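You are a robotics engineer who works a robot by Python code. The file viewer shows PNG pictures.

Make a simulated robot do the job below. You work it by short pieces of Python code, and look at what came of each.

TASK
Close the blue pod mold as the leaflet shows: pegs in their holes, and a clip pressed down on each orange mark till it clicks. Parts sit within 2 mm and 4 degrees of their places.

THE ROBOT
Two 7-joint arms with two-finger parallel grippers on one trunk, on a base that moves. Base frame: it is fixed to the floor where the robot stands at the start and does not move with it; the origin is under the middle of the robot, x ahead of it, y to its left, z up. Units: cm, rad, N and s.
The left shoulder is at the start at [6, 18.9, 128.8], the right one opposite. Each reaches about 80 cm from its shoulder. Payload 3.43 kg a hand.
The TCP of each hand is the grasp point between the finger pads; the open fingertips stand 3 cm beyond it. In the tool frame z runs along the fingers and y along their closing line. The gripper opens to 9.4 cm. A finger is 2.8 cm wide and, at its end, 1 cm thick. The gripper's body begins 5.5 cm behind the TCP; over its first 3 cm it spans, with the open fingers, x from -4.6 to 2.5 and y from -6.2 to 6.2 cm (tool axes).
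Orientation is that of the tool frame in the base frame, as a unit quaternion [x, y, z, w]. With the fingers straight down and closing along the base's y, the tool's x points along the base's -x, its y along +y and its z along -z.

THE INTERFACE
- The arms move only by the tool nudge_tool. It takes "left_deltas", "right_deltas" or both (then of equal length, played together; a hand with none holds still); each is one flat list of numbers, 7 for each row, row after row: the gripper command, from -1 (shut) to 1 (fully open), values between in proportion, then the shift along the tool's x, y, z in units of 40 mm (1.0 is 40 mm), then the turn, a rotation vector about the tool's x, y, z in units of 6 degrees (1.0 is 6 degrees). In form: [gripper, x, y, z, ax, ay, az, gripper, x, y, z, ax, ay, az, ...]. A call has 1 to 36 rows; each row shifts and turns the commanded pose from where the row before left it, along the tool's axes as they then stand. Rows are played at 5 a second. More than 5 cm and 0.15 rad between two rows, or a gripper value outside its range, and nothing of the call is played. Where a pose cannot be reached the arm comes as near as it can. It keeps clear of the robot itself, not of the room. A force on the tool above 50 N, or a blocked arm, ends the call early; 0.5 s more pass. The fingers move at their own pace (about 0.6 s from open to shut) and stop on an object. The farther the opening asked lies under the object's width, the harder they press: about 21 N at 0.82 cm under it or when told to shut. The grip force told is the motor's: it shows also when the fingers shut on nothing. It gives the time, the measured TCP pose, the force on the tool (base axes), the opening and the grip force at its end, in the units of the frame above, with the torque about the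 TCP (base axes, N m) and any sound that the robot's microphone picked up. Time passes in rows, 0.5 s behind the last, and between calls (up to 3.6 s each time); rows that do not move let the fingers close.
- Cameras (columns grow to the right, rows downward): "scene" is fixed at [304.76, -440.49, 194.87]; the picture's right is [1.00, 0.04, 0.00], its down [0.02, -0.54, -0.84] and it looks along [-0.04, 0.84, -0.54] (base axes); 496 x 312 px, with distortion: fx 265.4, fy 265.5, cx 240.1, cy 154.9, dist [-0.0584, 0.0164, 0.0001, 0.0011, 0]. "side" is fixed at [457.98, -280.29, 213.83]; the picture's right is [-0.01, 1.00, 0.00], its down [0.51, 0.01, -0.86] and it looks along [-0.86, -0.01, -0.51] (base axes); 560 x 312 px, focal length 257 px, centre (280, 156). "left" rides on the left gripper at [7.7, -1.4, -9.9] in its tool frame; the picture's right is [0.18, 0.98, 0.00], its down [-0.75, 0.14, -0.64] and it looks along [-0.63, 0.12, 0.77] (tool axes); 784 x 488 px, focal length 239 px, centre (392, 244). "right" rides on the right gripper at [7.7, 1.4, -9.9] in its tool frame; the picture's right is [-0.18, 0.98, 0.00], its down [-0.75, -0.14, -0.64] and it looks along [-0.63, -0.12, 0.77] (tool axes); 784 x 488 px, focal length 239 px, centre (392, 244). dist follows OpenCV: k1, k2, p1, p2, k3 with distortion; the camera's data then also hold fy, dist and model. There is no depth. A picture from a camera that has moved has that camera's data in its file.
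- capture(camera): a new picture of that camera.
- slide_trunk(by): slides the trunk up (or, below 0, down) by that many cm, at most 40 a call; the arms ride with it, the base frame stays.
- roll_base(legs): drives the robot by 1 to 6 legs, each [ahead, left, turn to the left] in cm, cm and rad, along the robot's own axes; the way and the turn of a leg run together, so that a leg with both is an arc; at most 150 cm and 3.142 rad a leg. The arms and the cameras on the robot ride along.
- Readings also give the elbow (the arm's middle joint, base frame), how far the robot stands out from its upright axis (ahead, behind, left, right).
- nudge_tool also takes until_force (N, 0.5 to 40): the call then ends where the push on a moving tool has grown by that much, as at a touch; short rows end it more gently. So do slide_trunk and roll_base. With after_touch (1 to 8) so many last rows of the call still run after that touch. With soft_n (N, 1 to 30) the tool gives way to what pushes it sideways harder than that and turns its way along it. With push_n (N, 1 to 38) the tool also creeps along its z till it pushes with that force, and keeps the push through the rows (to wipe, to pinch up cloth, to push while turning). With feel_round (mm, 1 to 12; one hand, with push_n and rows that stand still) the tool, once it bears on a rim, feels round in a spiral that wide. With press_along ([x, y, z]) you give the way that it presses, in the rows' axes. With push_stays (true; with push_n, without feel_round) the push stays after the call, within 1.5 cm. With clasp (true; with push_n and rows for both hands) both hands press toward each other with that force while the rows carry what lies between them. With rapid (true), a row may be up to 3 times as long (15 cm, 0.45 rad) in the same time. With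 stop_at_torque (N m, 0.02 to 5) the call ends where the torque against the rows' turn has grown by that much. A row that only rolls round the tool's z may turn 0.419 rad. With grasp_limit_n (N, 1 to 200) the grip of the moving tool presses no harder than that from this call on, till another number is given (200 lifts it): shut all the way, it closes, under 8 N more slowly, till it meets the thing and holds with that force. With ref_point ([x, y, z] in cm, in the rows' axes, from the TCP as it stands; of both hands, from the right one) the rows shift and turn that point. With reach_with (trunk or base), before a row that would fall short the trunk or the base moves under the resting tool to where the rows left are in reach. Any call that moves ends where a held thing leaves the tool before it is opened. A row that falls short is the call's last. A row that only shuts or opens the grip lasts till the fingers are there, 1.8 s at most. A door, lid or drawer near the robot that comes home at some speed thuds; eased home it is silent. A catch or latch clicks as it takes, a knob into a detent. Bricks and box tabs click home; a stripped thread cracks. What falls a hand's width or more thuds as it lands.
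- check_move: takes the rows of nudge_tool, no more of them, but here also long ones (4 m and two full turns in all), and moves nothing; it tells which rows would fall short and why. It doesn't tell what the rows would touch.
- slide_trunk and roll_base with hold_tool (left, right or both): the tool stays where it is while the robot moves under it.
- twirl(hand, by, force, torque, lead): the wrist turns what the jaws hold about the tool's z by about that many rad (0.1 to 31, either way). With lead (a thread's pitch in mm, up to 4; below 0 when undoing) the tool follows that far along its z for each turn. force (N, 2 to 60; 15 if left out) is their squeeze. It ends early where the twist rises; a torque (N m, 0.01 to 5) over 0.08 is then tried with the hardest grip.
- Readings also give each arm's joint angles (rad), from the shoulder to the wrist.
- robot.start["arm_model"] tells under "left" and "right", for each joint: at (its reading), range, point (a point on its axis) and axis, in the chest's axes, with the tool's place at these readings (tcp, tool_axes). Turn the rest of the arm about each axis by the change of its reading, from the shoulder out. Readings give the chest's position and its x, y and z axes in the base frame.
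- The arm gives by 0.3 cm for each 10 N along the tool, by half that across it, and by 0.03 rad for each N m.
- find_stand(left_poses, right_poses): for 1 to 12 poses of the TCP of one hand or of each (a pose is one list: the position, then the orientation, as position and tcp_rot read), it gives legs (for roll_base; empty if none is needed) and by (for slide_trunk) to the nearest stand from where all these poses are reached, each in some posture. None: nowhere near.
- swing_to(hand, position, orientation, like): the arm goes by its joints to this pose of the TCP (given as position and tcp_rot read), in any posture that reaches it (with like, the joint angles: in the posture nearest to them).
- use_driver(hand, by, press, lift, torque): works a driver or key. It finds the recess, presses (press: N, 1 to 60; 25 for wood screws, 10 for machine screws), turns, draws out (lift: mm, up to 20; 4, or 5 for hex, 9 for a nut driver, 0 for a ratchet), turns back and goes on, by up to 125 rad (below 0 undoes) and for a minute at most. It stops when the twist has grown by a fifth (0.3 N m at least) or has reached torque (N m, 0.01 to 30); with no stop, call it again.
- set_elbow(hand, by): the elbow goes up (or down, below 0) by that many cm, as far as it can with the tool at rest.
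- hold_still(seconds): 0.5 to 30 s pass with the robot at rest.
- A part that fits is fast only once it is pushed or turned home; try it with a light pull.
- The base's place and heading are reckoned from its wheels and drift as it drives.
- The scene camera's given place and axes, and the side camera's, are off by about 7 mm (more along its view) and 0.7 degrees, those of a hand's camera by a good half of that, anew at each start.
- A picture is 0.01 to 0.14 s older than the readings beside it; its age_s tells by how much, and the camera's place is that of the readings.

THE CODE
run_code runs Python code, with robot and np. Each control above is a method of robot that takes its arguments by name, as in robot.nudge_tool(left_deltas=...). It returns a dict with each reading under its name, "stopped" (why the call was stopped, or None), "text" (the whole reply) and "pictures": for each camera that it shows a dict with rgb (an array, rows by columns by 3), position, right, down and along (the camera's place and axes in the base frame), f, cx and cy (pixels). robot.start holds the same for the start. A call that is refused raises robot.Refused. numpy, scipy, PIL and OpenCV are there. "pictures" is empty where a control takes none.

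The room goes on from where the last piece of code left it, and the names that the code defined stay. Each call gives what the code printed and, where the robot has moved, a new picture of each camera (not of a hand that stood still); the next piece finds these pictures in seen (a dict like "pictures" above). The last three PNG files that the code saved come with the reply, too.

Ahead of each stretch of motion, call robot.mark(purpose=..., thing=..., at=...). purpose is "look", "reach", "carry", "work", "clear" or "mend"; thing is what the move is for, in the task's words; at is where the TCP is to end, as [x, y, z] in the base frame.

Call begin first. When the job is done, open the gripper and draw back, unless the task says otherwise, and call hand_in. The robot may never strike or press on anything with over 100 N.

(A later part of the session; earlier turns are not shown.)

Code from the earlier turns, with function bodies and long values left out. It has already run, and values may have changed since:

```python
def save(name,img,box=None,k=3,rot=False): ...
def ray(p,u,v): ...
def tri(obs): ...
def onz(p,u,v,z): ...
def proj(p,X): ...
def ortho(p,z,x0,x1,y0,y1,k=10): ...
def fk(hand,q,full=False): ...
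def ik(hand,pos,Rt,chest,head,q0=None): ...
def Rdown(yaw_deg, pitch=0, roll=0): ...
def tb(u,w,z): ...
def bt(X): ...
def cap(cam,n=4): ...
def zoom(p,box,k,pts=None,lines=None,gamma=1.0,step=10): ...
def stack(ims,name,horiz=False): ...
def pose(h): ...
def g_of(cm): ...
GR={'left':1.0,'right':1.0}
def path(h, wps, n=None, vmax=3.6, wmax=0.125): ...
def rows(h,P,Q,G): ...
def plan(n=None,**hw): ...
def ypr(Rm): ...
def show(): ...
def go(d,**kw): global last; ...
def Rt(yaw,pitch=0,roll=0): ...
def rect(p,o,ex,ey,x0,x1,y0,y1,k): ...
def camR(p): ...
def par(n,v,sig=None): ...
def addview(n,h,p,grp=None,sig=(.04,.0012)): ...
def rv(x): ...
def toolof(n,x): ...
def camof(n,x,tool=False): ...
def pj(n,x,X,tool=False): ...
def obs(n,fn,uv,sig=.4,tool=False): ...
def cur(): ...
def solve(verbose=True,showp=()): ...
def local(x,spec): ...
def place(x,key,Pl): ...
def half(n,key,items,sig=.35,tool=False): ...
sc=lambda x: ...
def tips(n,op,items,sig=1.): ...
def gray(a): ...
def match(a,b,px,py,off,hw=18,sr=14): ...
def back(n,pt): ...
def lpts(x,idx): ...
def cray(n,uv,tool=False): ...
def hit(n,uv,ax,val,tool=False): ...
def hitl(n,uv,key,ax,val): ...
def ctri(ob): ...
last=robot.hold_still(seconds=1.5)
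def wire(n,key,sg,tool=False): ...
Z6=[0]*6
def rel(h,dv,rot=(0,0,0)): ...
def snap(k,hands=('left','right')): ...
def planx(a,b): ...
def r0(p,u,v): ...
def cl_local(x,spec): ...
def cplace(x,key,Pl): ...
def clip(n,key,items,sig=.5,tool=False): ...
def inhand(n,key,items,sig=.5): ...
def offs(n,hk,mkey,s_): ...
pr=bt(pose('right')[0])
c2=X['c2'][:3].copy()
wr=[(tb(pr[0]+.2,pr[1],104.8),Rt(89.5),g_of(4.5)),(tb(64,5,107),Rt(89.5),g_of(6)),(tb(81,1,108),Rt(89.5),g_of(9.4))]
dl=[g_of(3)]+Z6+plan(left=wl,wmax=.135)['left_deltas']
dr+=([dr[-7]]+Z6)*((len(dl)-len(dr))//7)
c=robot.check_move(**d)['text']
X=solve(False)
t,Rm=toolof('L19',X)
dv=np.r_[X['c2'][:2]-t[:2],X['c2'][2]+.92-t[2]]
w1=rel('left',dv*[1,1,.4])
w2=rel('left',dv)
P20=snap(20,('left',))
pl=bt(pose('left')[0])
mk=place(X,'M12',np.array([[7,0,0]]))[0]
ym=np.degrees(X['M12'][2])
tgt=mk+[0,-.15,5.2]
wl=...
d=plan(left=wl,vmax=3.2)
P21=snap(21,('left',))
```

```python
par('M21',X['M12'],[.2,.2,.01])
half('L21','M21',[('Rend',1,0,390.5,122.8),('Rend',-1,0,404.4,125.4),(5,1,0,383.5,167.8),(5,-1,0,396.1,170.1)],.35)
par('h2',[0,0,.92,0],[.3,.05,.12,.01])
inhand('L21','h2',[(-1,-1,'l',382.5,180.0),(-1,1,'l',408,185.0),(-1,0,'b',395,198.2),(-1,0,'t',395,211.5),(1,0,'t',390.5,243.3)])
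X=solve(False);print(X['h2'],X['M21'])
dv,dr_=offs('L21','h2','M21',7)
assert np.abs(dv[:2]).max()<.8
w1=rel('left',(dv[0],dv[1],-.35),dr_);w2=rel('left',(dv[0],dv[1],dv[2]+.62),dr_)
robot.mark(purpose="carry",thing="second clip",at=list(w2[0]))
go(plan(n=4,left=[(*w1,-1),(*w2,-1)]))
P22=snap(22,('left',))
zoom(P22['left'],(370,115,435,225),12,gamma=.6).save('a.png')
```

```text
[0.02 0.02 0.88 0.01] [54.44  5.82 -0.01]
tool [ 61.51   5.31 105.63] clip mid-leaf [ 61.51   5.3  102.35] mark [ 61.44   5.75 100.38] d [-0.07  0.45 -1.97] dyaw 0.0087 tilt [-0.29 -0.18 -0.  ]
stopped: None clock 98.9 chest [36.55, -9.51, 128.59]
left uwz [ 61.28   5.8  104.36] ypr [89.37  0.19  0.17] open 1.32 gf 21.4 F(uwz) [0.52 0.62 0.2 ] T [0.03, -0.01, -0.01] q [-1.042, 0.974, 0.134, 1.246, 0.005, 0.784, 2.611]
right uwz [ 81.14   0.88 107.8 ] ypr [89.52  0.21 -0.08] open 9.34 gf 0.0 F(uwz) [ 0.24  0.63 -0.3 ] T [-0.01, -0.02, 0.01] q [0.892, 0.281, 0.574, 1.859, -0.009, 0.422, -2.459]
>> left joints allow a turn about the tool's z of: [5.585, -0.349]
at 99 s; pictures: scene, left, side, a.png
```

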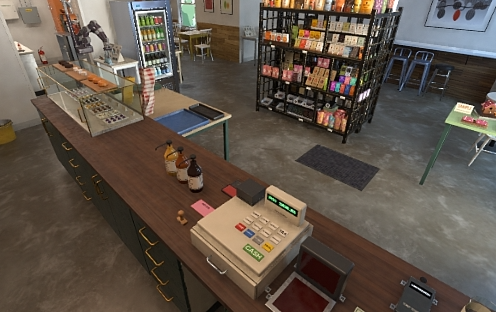

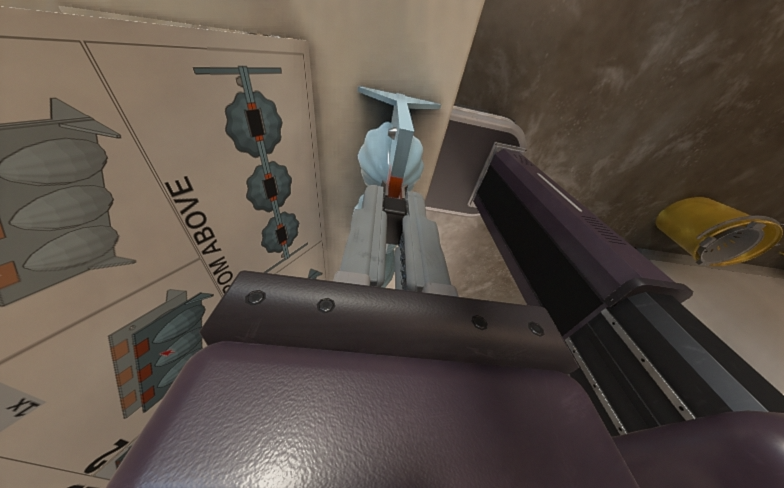

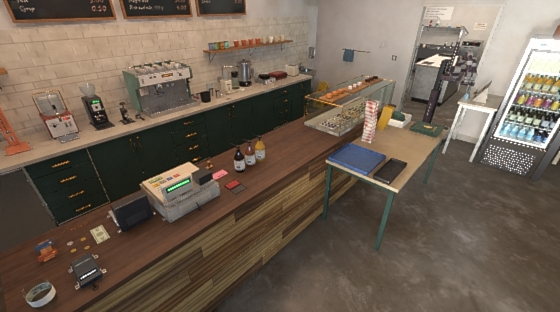

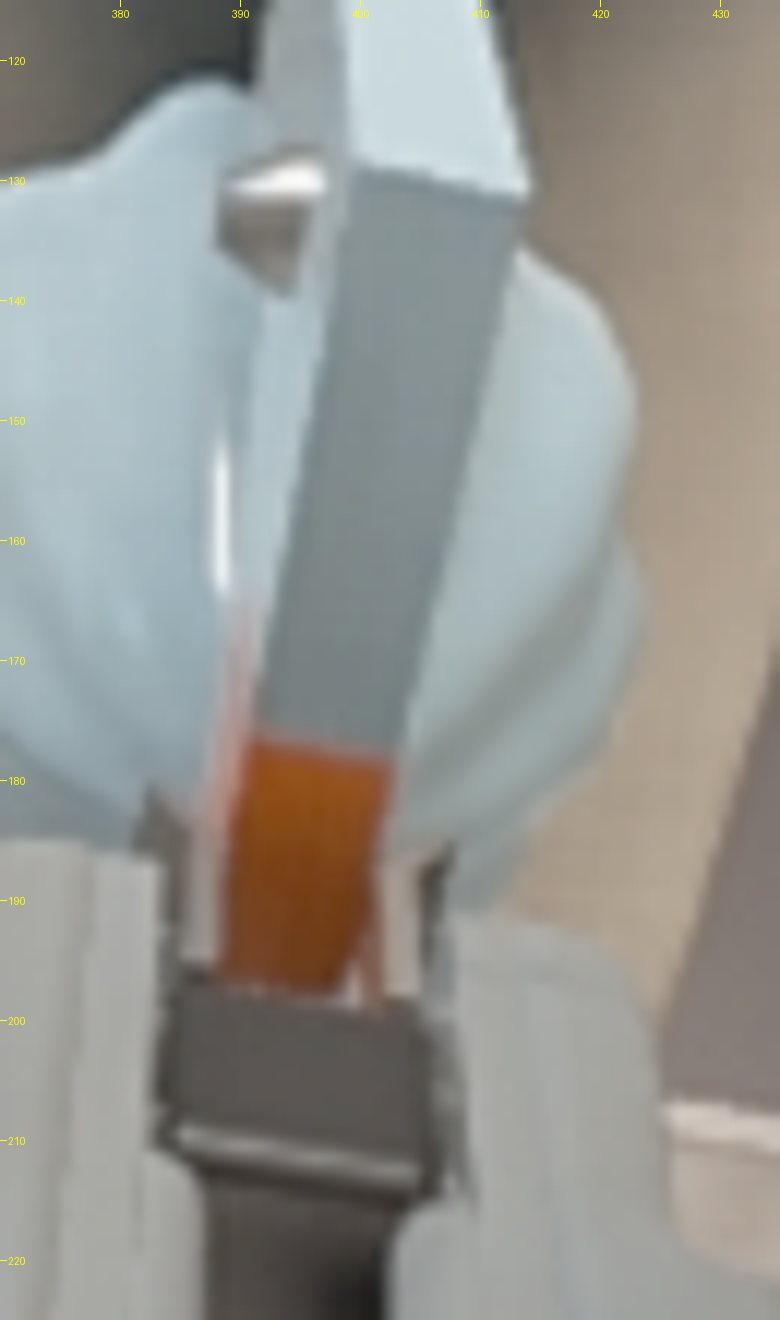

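```python
half('L22','M21',[('Rend',1,0,399.5,128.4),('Rend',-1,0,414.1,131.3),(5,1,0,390.5,176.0),(5,-1,0,403.4,178.3)],.35)
X=solve(False);print(X['h2'],X['M21'])
dv,dr_=offs('L22','h2','M21',7)
assert np.abs(dv[:2]).max()<.25
w1=rel('left',(dv[0],dv[1],-.3));w2=rel('left',(dv[0],dv[1],-2.4))
robot.mark(purpose="work",thing="clip on the right orange mark",at=list(rel('left',(dv[0],dv[1],-1.65))[0]))
go(plan(n=13,left=[(*w1,-1),(*w2,-1)]),until_force=18)
P23=snap(23,('left',))
zoom(P23['left'],(370,125,435,255),10,gamma=.6).save('a.png')
```

```text
[0.01 0.02 0.88 0.01] [54.43  5.82 -0.01]
tool [ 61.35   5.77 104.24] clip mid-leaf [ 61.37   5.75 100.95] mark [ 61.43   5.75 100.38] d [ 0.06  0.   -0.58] dyaw 0.0006 tilt [0.09 0.12 0.  ]
stopped: stopped in row 13 (left hand): the force on the tool changed by as much as was asked; the commanded pose now lies on the row's line, as far along as the tool got clock 102.1 chest [36.55, -9.53, 128.58]
left uwz [ 61.53   5.86 102.58] ypr [89.37  0.21 -0.08] open 1.32 gf 21.2 F(uwz) [ 0.34 -0.23  2.3 ] T [0.04, -0.04, 0.03] q [-1.045, 1.011, 0.141, 1.222, 0.005, 0.763, 2.615]
right uwz [ 81.16   0.86 107.81] ypr [89.52  0.21 -0.08] open 9.34 gf 0.0 F(uwz) [0.29 0.27 0.3 ] T [-0.02, 0.03, 0.0] q [0.892, 0.279, 0.574, 1.859, -0.009, 0.422, -2.459]
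>> left joints allow a turn about the tool's z of: [5.585, -0.349]
>> heard: snap
>> stopped in row 13 (left hand): the force on the tool changed by as much as was asked; the commanded pose now lies on the row's line, as far along as the tool got
at 102 s; pictures: scene, left, side, a.png
```

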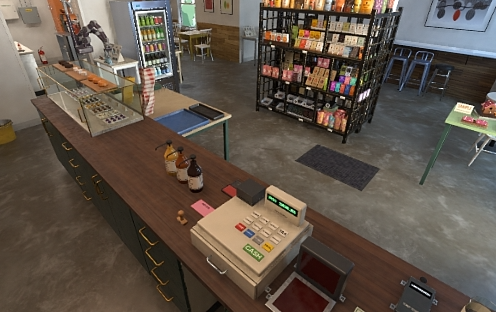

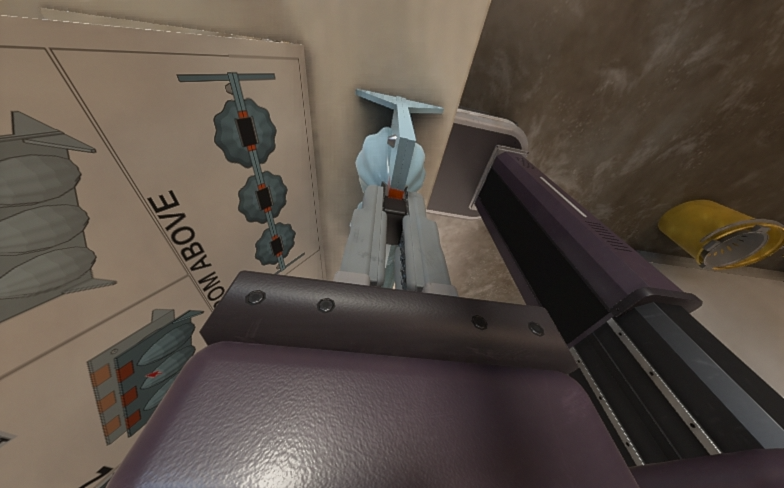

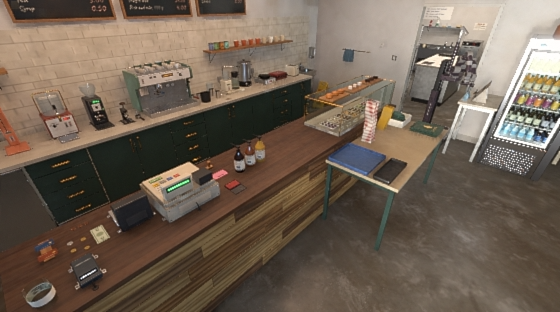

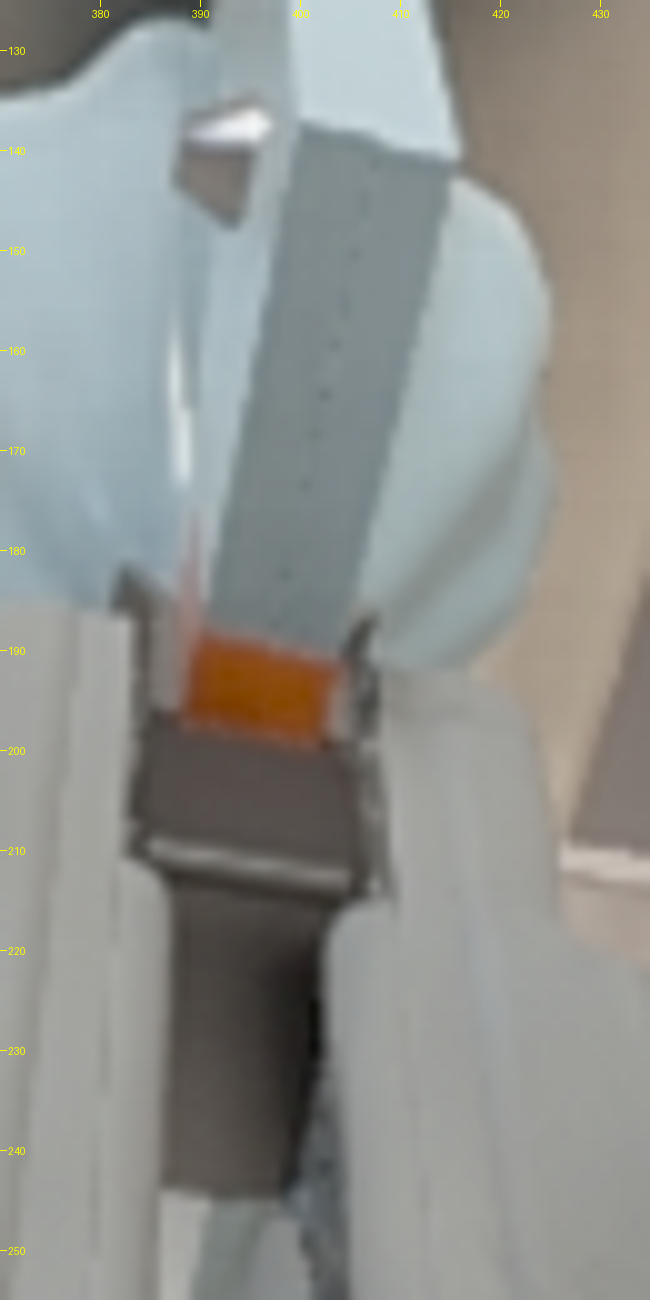

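```python
def edge_v(p):
    im=p['rgb'][175:196,393:399].astype(float);c=(im[...,0]-im[...,2]).mean(1);k=(c.min()+c.max())/2;i=np.argmax(c>k);return 175+i-.5+(k-c[i-1])/(c[i]-c[i-1])
robot.mark(purpose="work",thing="clip on the right orange mark, light pull",at=list(rel('left',(0,0,.2))[0]))
go({'left_deltas':[-1,0,0,-.028,0,0,0]*2+([-1]+Z6)})
P24=snap(24,('left',));e0,e1=edge_v(P23['left']),edge_v(P24['left']);print(e0,e1)
pl=bt(pose('left')[0]);c3=X['c3'][:3].copy()
wl=[(tb(pl[0]-.1,pl[1],106.3),Rt(89.4),g_of(3.8)),(tb(42,7,107),Rt(90),g_of(3.8)),(tb(14,10.8,100.5),Rt(90.4),g_of(3.8)),(tb(*(c3+[.3,0,5])),Rt(90.4),g_of(3.8))]
if abs(e0-e1)<.5 and last['left_wrist_force'][2]<-1:
    GR['left']=g_of(3);d=plan(left=wl,vmax=3.4);d['left_deltas']=[g_of(3)]+Z6+d['left_deltas'];c=robot.check_move(**d)['text'];print(c)
    if c.startswith('every'):
        robot.mark(purpose="reach",thing="third clip",at=list(wl[-1][0]))
        go(d)
        P25=snap(25,('left',))
        zoom(P25['left'],(365,140,425,220),12,gamma=.7).save('a.png')
```

```text
stopped: None clock 102.7 chest [36.57, -9.5, 128.58]
left uwz [ 61.49   5.66 102.72] ypr [89.37  0.26  0.02] open 1.32 gf 21.4 F(uwz) [-0.09 -0.49 -1.3 ] T [0.02, -0.05, -0.03] q [-1.044, 1.005, 0.145, 1.227, 0.005, 0.761, 2.613]
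right uwz [ 81.15   0.9  107.8 ] ypr [89.52  0.21 -0.08] open 9.34 gf 0.0 F(uwz) [-0.23 -0.49 -0.3 ] T [0.02, -0.01, 0.0] q [0.892, 0.279, 0.574, 1.861, -0.009, 0.422, -2.459]
>> left joints allow a turn about the tool's z of: [5.585, -0.349]
189.38571428571427 188.9485294117647
every row is in reach
stopped: None clock 108.1 chest [36.49, -9.31, 128.6]
left uwz [ 5.34 11.15 97.91] ypr [90.35 -0.04 -0.11] open 3.77 gf 0.0 F(uwz) [ 0.05 -0.5   0.1 ] T [-0.01, 0.01, -0.02] q [0.375, 0.616, 0.545, 1.847, 0.002, 0.133, 1.213]
right uwz [ 81.07   0.86 107.93] ypr [89.52  0.21 -0.08] open 9.34 gf 0.0 F(uwz) [-0.02 -0.42 -0.2 ] T [0.02, -0.02, 0.0] q [0.895, 0.284, 0.572, 1.855, -0.007, 0.424, -2.464]
>> left joints allow a turn about the tool's z of: [4.189, -1.745]
at 108 s; pictures: scene, left, side, a.png
```

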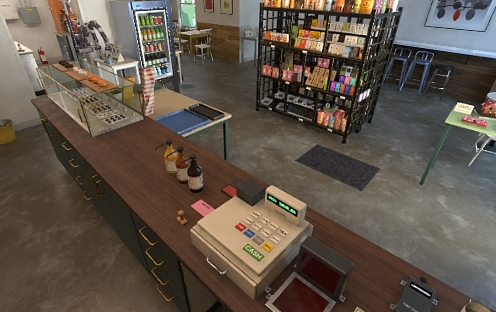

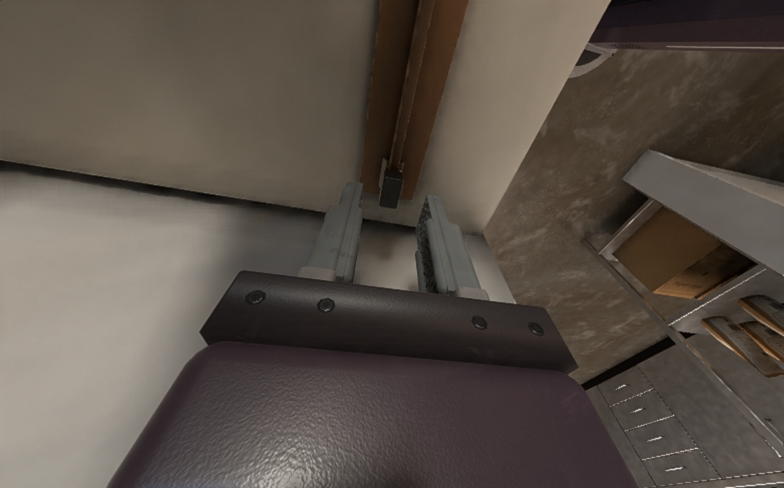

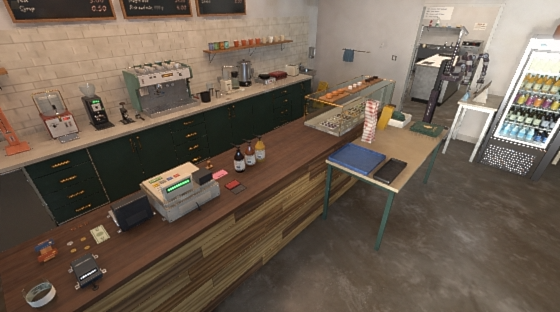

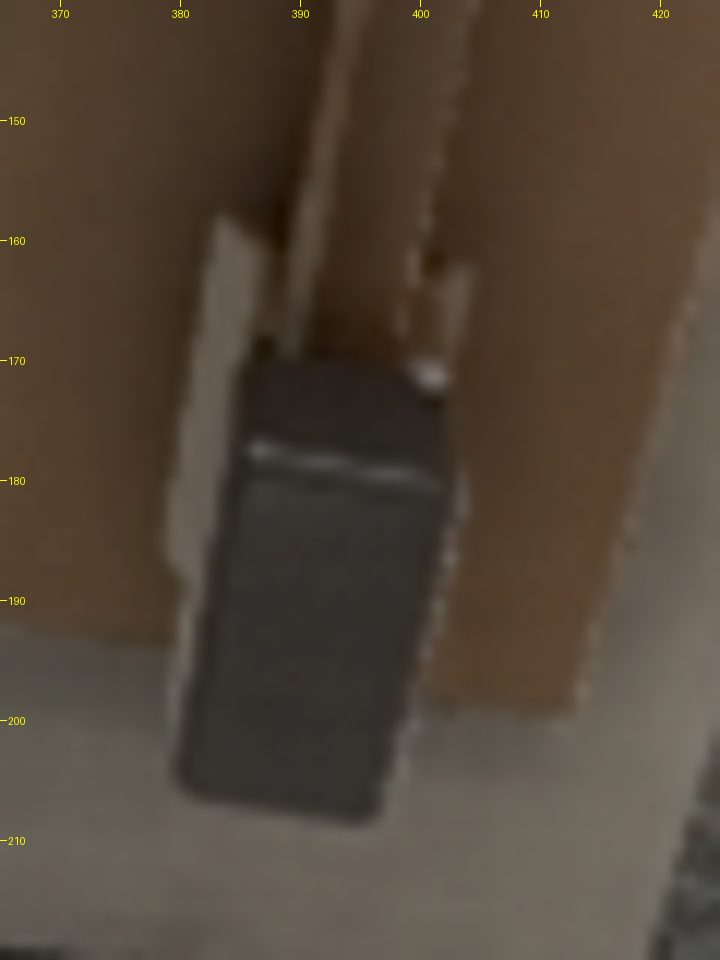

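```python
clip('L25','c3',[(1,1,'t',384.3,177.5),(1,-1,'t',403.5,180.5),(-1,1,'t',379.0,206.2),(-1,-1,'t',396.8,209.0),(1,1,'b',385.3,169),(1,-1,'b',402.5,172),(1,1,'l',383.0,157.5),(1,-1,'l',404.7,162.0)])
X=solve(False);t,Rm=toolof('L25',X);print(X['c3'],t)
dv=np.r_[X['c3'][:2]-t[:2],X['c3'][2]+.92-t[2]];print(dv)
assert np.abs(dv-[0,0,-4]).max()<.5
w1=rel('left',dv*[1,1,.4]);w2=rel('left',dv)
robot.mark(purpose="reach",thing="third clip",at=list(w2[0]))
d=plan(n=5,left=[(*w1,g_of(3.2)),(*w2,g_of(2.6))]);d['left_deltas']+=[-1]+Z6
go(d)
assert last['stopped'] is None and 1.2<last['left_opening']<1.45
pl=bt(pose('left')[0]);mk=place(X,'M21',np.array([[0,0,0]]))[0];ym=np.degrees(X['M21'][2]);tgt=mk+[-.2,0,5.2];print(tgt)
wl=[(tb(pl[0],pl[1],pl[2]+3.2),Rt(90.4),-1),(tb(17,9.8,103),Rt(90),-1),(tb(38,6.6,108.5),Rt(89.7),-1),(tb(50,5.9,108),Rt(89.4),-1),(tb(*tgt),Rt(90+ym),-1)]
d=plan(left=wl,vmax=3.2);c=robot.check_move(**d)['text'];print(c)
assert c.startswith('every')
robot.mark(purpose="carry",thing="third clip",at=list(wl[-1][0]))
go(d)
P26=snap(26,('left',))
stack([zoom(P26['left'],(380,0,450,135),10,gamma=.7),zoom(P26['left'],(365,120,435,255),10,gamma=.6)],'a.png',True)
```

```text
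[ 5.52 11.18 92.71  0.01] [ 5.59 11.12 97.73]
[-0.07  0.06 -4.1 ]
stopped: None clock 109.9 chest [36.5, -9.3, 128.6]
left uwz [ 5.54 11.21 93.72] ypr [90.39 -0.17  0.19] open 1.28 gf 21.6 F(uwz) [-0.78 -0.04 -0.5 ] T [0.01, 0.01, -0.01] q [0.375, 0.738, 0.572, 1.756, -0.028, 0.077, 1.243]
right uwz [ 81.08   0.86 107.93] ypr [89.52  0.21 -0.08] open 9.34 gf 0.1 F(uwz) [ 0.37  0.48 -0.2 ] T [0.0, 0.0, 0.02] q [0.895, 0.284, 0.572, 1.855, -0.007, 0.424, -2.464]
>> left joints allow a turn about the tool's z of: [6.283, -1.745]
[ 54.23   5.82 105.58]
every row is in reach
stopped: None clock 114.4 chest [36.51, -9.62, 128.76]
left uwz [ 54.36   6.05 105.59] ypr [89.88  0.17 -0.19] open 1.28 gf 20.9 F(uwz) [ 0.75 -0.67 -0.3 ] T [-0.02, -0.05, 0.01] q [-0.963, 0.738, 0.271, 1.503, 0.002, 0.623, 2.545]
right uwz [ 81.02   0.88 107.76] ypr [89.52  0.21 -0.08] open 9.34 gf 0.1 F(uwz) [-0.21 -0.06 -0.5 ] T [0.0, -0.02, -0.01] q [0.894, 0.265, 0.611, 1.834, -0.009, 0.426, -2.459]
>> left joints allow a turn about the tool's z of: [5.411, -0.349]
at 114 s; pictures: scene, left, side, a.png
```

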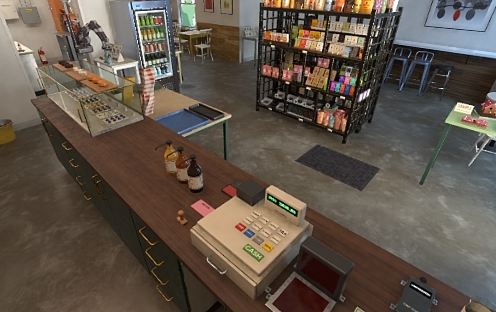

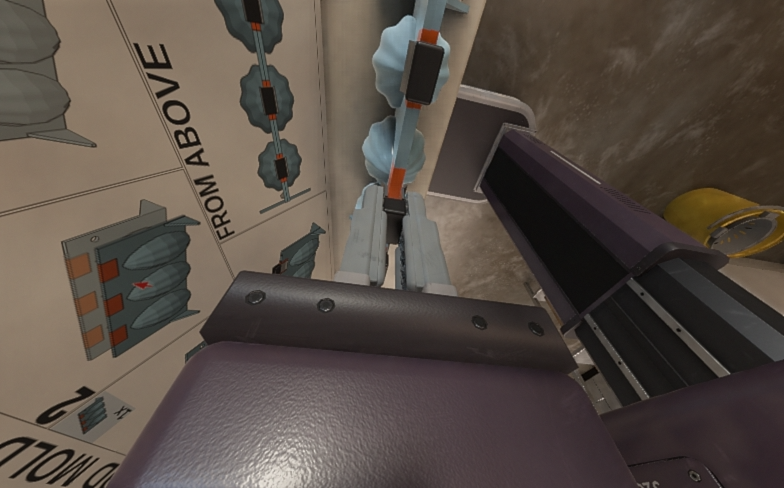

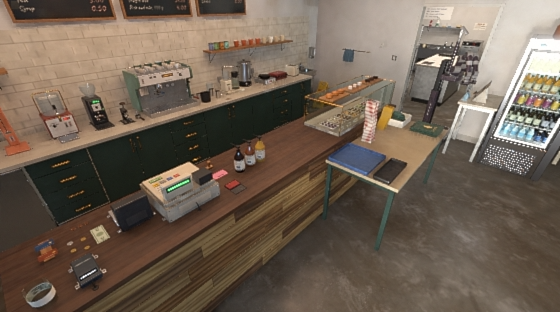

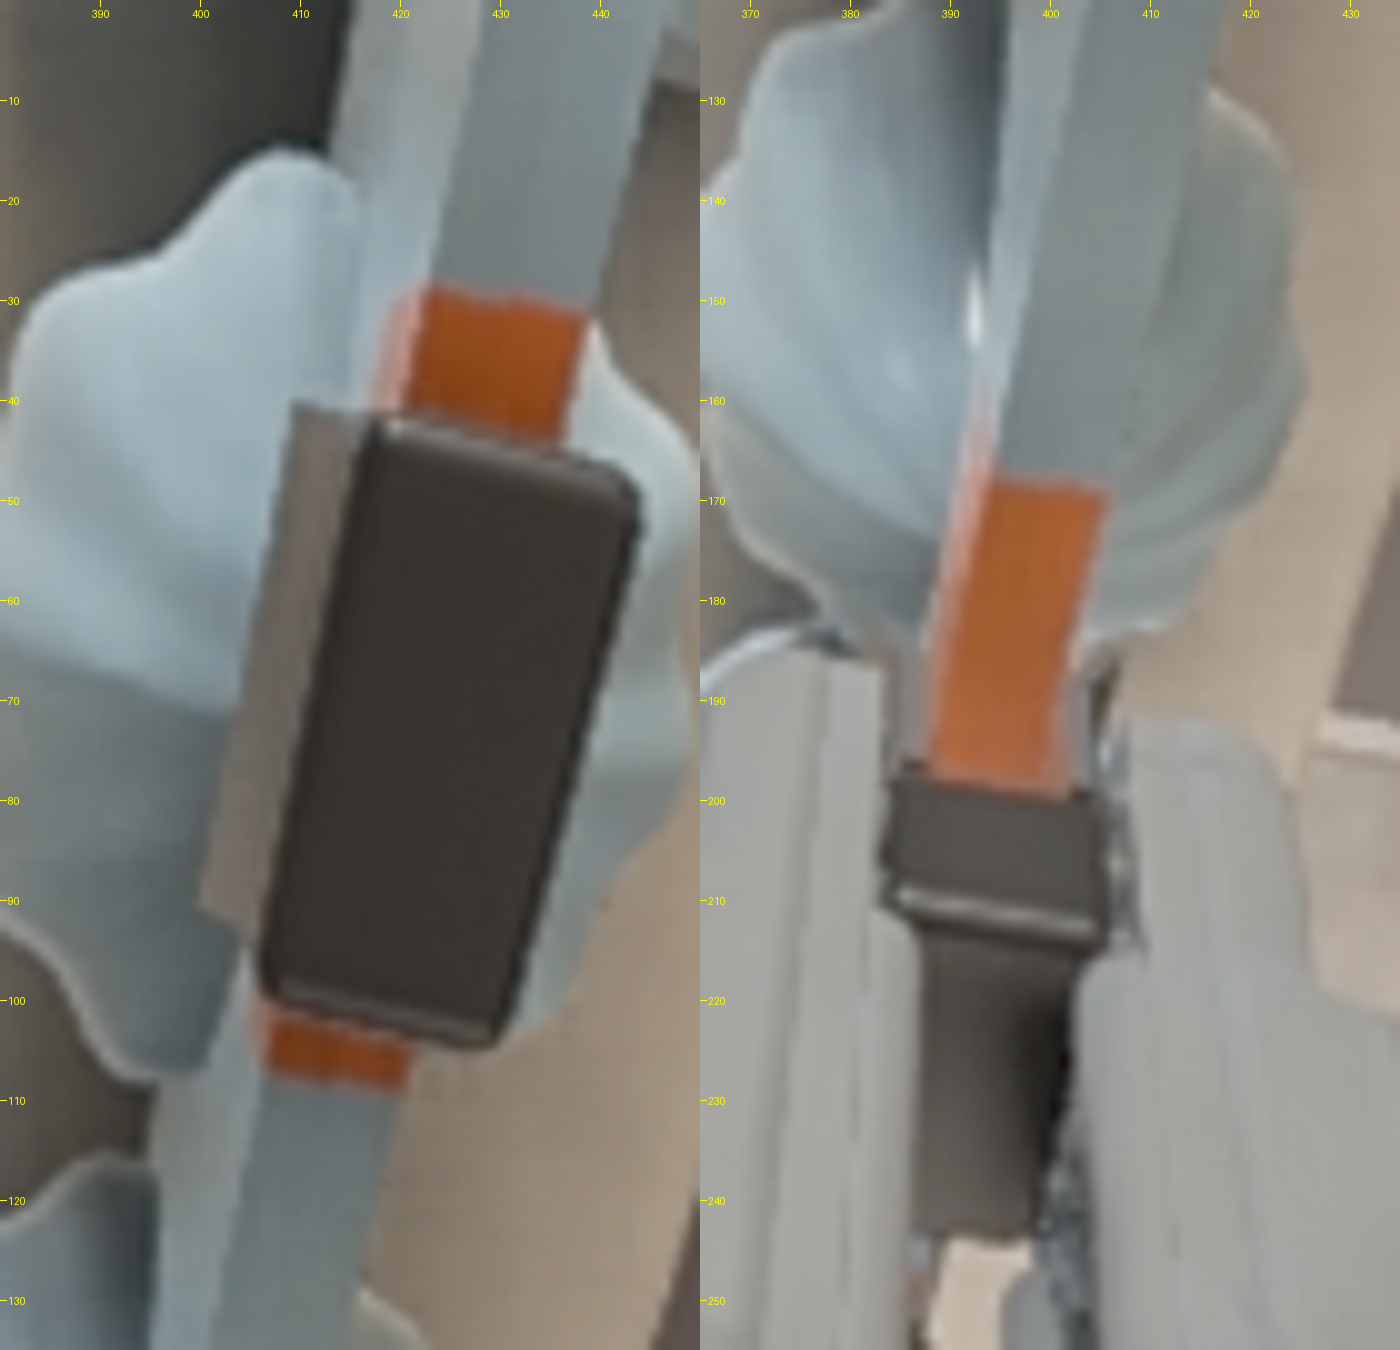

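```python
par('M26',X['M21'],[.2,.2,.01])
half('L26','M26',[(5,1,0,422.7,27.7),(5,-1,0,439.2,31.7),(4,1,0,406.3,106.8),(4,-1,0,420.7,109.9),(3,1,0,393.4,166.8),(3,-1,0,406.1,169.1)],.35)
par('h3',[0,0,.95,0],[.3,.05,.12,.01])
inhand('L26','h3',[(-1,-1,'l',382.3,181.0),(-1,1,'l',407.5,184.8),(-1,0,'b',395,198.8),(-1,0,'t',395,211.2),(1,0,'t',390.5,243.4)])
par('k2',[61.4,5.75,101.8,0],[1,1,.03,.1])
clip('L26','k2',[(1,1,'t',416.2,41.5),(1,-1,'t',445,48.3),(-1,1,'t',405.5,99.7),(-1,-1,'t',430.5,105.2),(1,1,'l',409.3,39.8),(-1,1,'l',399.6,90.5)])
X=solve(False);print(X['h3'],X['M26'],X['k2'],X['k2'][:3]-place(X,'M26',np.array([[7,0,0]]))[0],X['cd'])
dv,dr_=offs('L26','h3','M26',0)
```

```text
[-0.02  0.02  0.96  0.  ] [54.54  5.88 -0.01] [ 61.49   5.78 101.81  -0.  ] [-0.04  0.    1.47] [2.3  1.3  1.38 3.38 1.71]
tool [ 54.43   6.06 105.65] clip mid-leaf [ 54.42   6.06 102.29] mark [ 54.54   5.88 100.33] d [ 0.11 -0.18 -1.96] dyaw -0.0126 tilt [-0.18  0.2   0.  ]
at 114 s; pictures: none, as the robot has not moved
```

```python
w1=rel('left',(dv[0],dv[1],-.4),dr_);w2=rel('left',(dv[0],dv[1],dv[2]+.62),dr_)
robot.mark(purpose="carry",thing="third clip",at=list(w2[0]))
go(plan(n=4,left=[(*w1,-1),(*w2,-1)]))
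P27=snap(27,('left',))
stack([zoom(P27['left'],(385,10,455,125),10,gamma=.7),zoom(P27['left'],(365,110,435,225),10,gamma=.6)],'a.png',True)
```

```text
stopped: None clock 116.2 chest [36.53, -9.62, 128.76]
left uwz [ 54.29   5.78 104.48] ypr [88.91  0.04  0.11] open 1.28 gf 21.0 F(uwz) [-0.36 -0.06  0.  ] T [0.02, 0.0, 0.04] q [-0.965, 0.764, 0.281, 1.492, 0.003, 0.602, 2.527]
right uwz [ 81.04   0.89 107.75] ypr [89.52  0.21 -0.08] open 9.34 gf 0.0 F(uwz) [ 0.66  0.61 -0.2 ] T [0.01, 0.0, 0.0] q [0.894, 0.265, 0.611, 1.833, -0.009, 0.426, -2.461]
>> left joints allow a turn about the tool's z of: [5.411, -0.349]
at 116 s; pictures: scene, left, side, a.png
```

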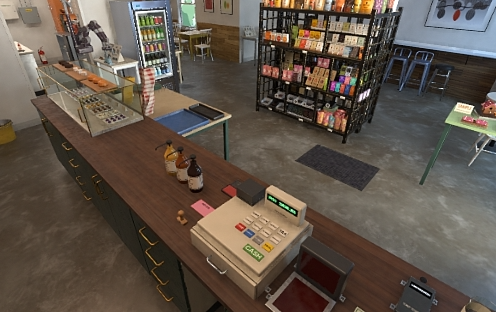

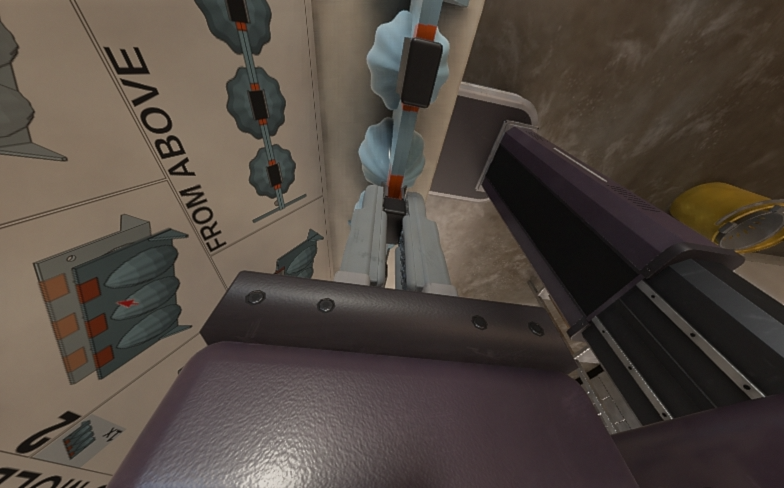

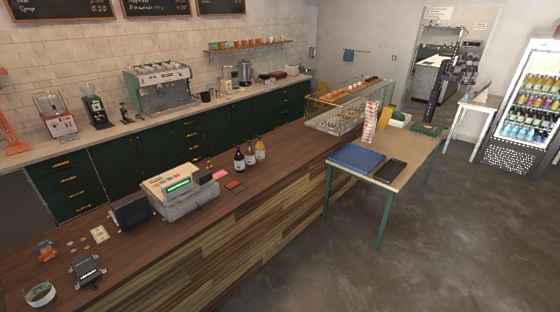

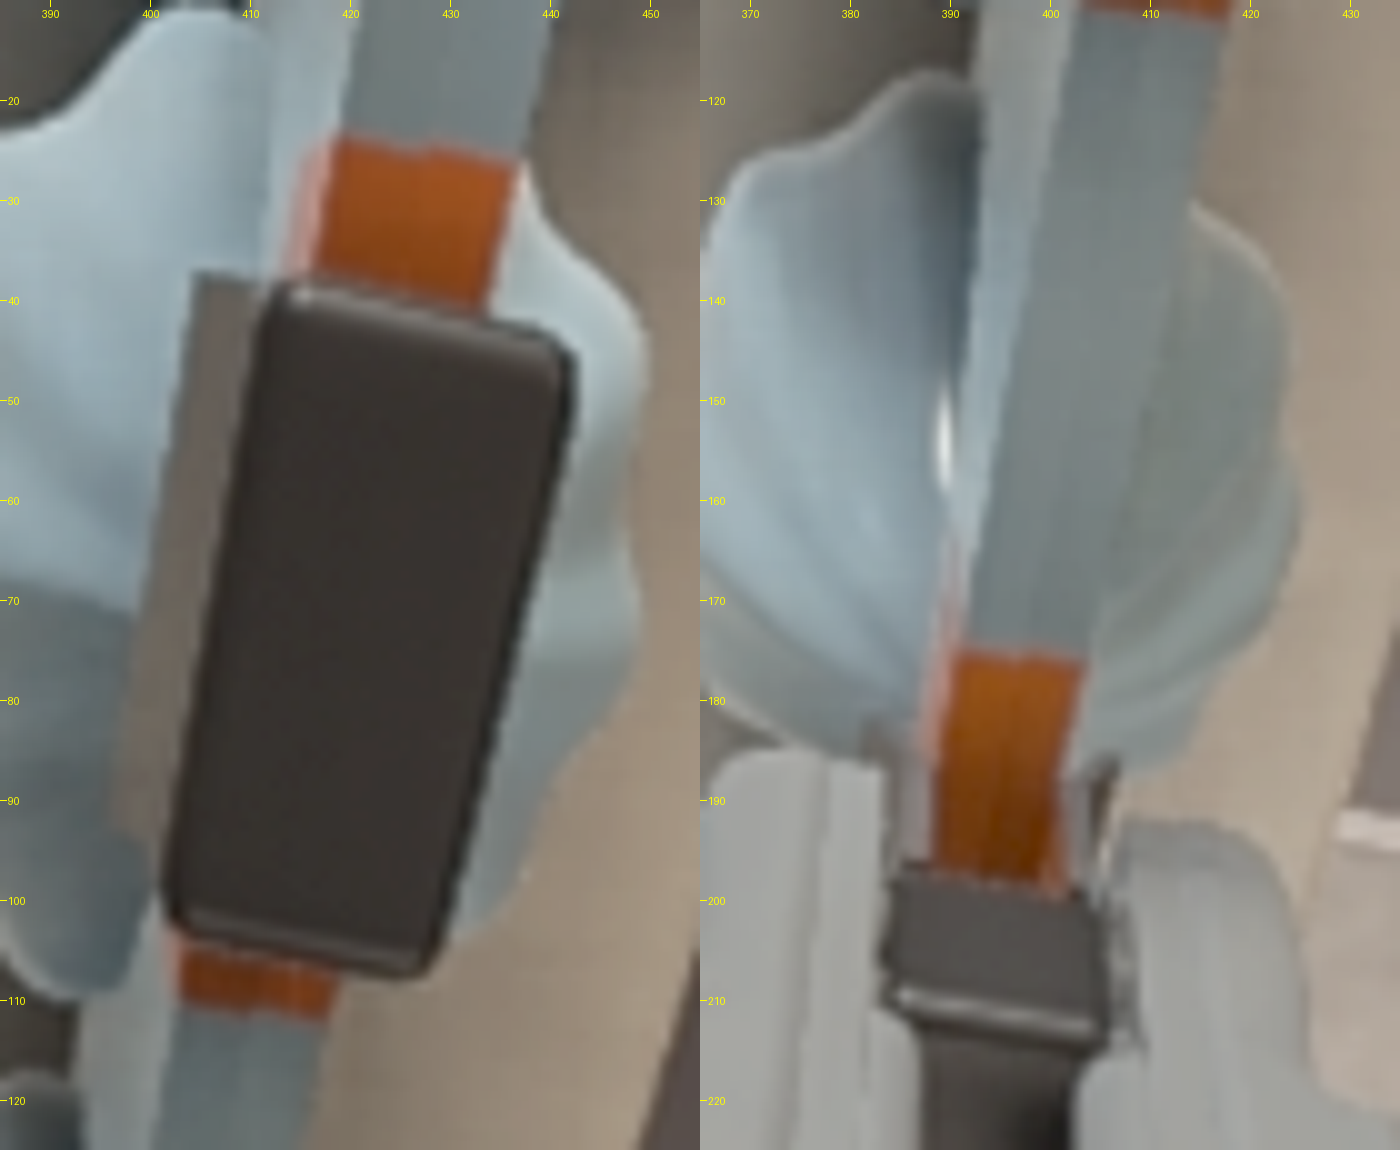

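```python
half('L27','M26',[(5,1,0,418.7,22.5),(5,-1,0,437.0,26.7),(4,1,0,402.7,109.8),(4,-1,0,418.1,112.8),(3,1,0,390.5,174.0),(3,-1,0,403.9,176.2)],.35)
clip('L27','k2',[(1,1,'t',411.7,38.5),(1,-1,'t',443.6,45.0),(-1,1,'t',400.8,102.3),(-1,-1,'t',428.8,108.3),(1,1,'l',404.4,36.7),(-1,1,'l',395.8,92.3)])
X=solve(False);print(X['h3'],X['M26'],X['k2'][:3]-place(X,'M26',np.array([[7,0,0]]))[0])
dv,dr_=offs('L27','h3','M26',0)
assert np.abs(dv[:2]).max()<.3
w1=rel('left',(dv[0],dv[1],-.25));w2=rel('left',(dv[0],dv[1],-2.5))
robot.mark(purpose="work",thing="clip on the middle orange mark",at=list(rel('left',(dv[0],dv[1],-1.7))[0]))
go(plan(n=14,left=[(*w1,-1),(*w2,-1)]),until_force=18)
P28=snap(28,('left',));print(edge_v(P28['left']))
zoom(P28['left'],(370,125,435,255),10,gamma=.6).save('a.png')
```

```text
[-0.01  0.02  0.96  0.  ] [54.53  5.79 -0.01] [-0.04  0.    1.48]
tool [ 54.38   5.82 104.34] clip mid-leaf [ 54.37   5.8  100.98] mark [ 54.53   5.79 100.33] d [ 0.16 -0.01 -0.65] dyaw 0.0044 tilt [ 0.04 -0.04  0.  ]
stopped: stopped in row 14 (left hand): the force on the tool changed by as much as was asked; the commanded pose now lies on the row's line, as far along as the tool got clock 119.4 chest [36.65, -9.57, 128.84]
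left uwz [ 54.57   5.83 102.78] ypr [88.91  0.04  0.11] open 1.28 gf 21.1 F(uwz) [-0.08 -0.35 -2.8 ] T [-0.05, 0.0, 0.0] q [-0.969, 0.801, 0.29, 1.47, 0.005, 0.579, 2.531]
right uwz [ 81.19   0.96 107.86] ypr [89.52  0.21 -0.08] open 9.34 gf 0.1 F(uwz) [-0.07 -0.07  0.4 ] T [0.05, -0.04, -0.02] q [0.894, 0.264, 0.611, 1.834, -0.009, 0.426, -2.459]
>> left joints allow a turn about the tool's z of: [5.411, -0.349]
>> heard: snap
>> stopped in row 14 (left hand): the force on the tool changed by as much as was asked; the commanded pose now lies on the row's line, as far along as the tool got
190.2963917525773
at 120 s; pictures: scene, left, side, a.png
```

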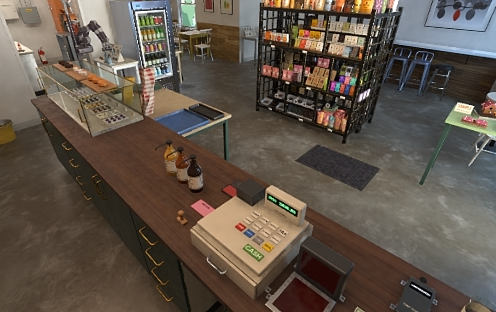

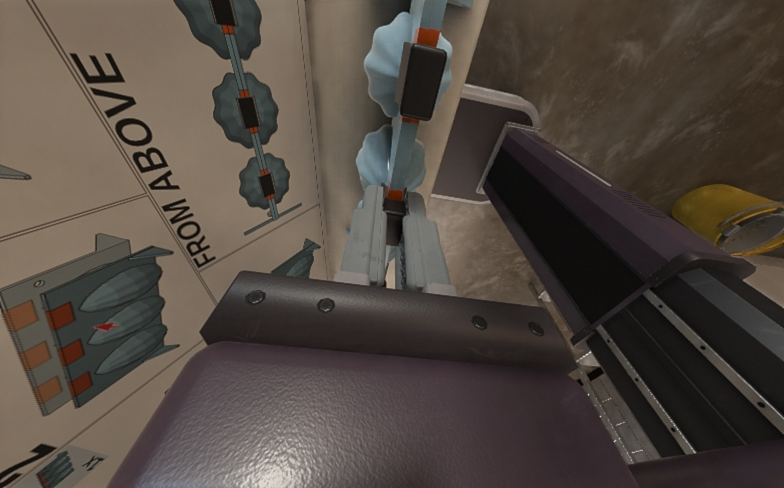

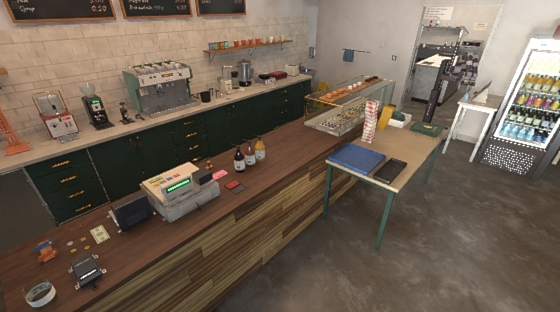

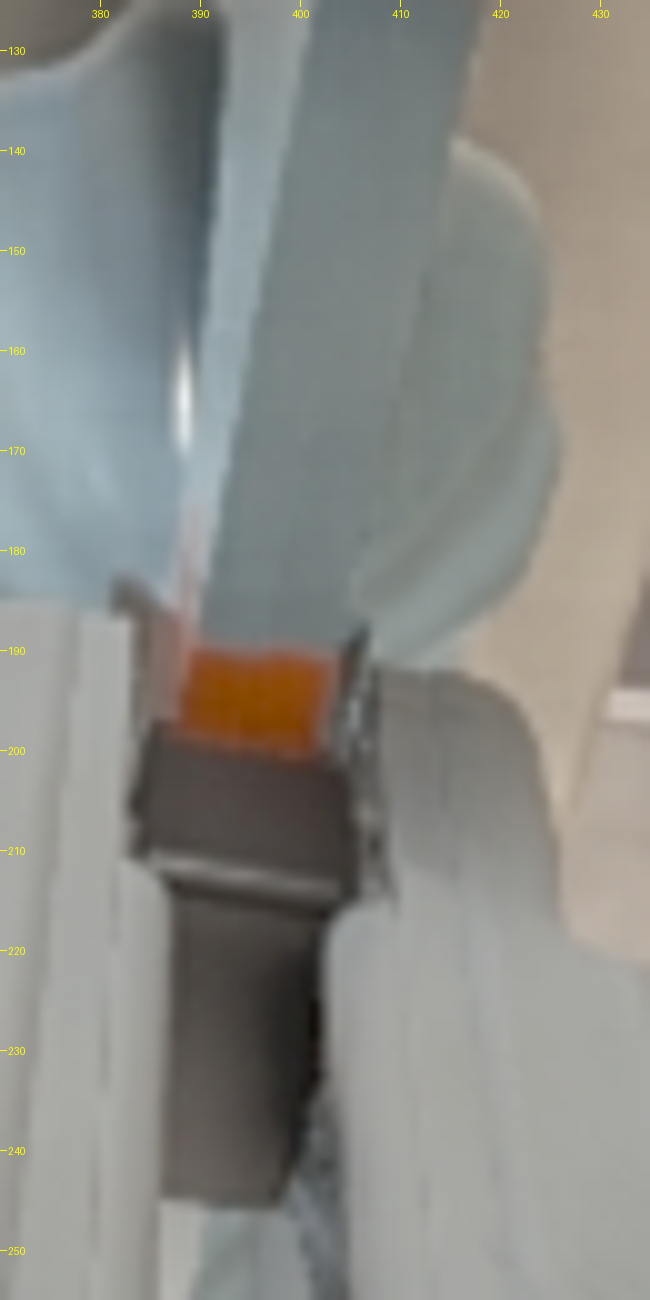

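```python
pl=bt(pose('left')[0]);GR['left']=g_of(3)
wl=[(tb(pl[0],pl[1],106.3),Rt(89),g_of(5)),(tb(56.5,4.4,116),Rt(89),g_of(9.4))]
d=plan(left=wl,vmax=2.5);d['left_deltas']=[g_of(3)]+Z6+d['left_deltas'];c=robot.check_move(**d)['text'];print(c)
assert c.startswith('every')
robot.mark(purpose="clear",thing="closed blue pod mold",at=list(wl[-1][0]))
go(d)
P29=snap(29)
stack([zoom(P29['left'],(365,20,455,140),10,gamma=.8),zoom(P29['left'],(345,130,435,250),10,gamma=.8)],'a.png',True)
zoom(P29['right'],(335,210,435,290),10).save('b.png')
```

```text
every row is in reach
stopped: None clock 122.0 chest [36.52, -9.43, 128.82]
left uwz [ 56.41   4.33 115.98] ypr [89.01 -0.36  0.02] open 9.19 gf 0.0 F(uwz) [-0.47  0.51 -1.4 ] T [0.0, 0.0, 0.05] q [-1.021, 0.6, 0.171, 1.477, -0.002, 0.897, 2.587]
right uwz [ 81.13   0.86 107.93] ypr [89.52  0.21 -0.08] open 9.34 gf 0.1 F(uwz) [-0.15 -0.14 -0.1 ] T [-0.02, 0.02, 0.03] q [0.894, 0.265, 0.611, 1.833, -0.009, 0.426, -2.461]
>> left joints allow a turn about the tool's z of: [5.585, -0.349]
at 122 s; pictures: scene, left, side, a.png, b.png
```

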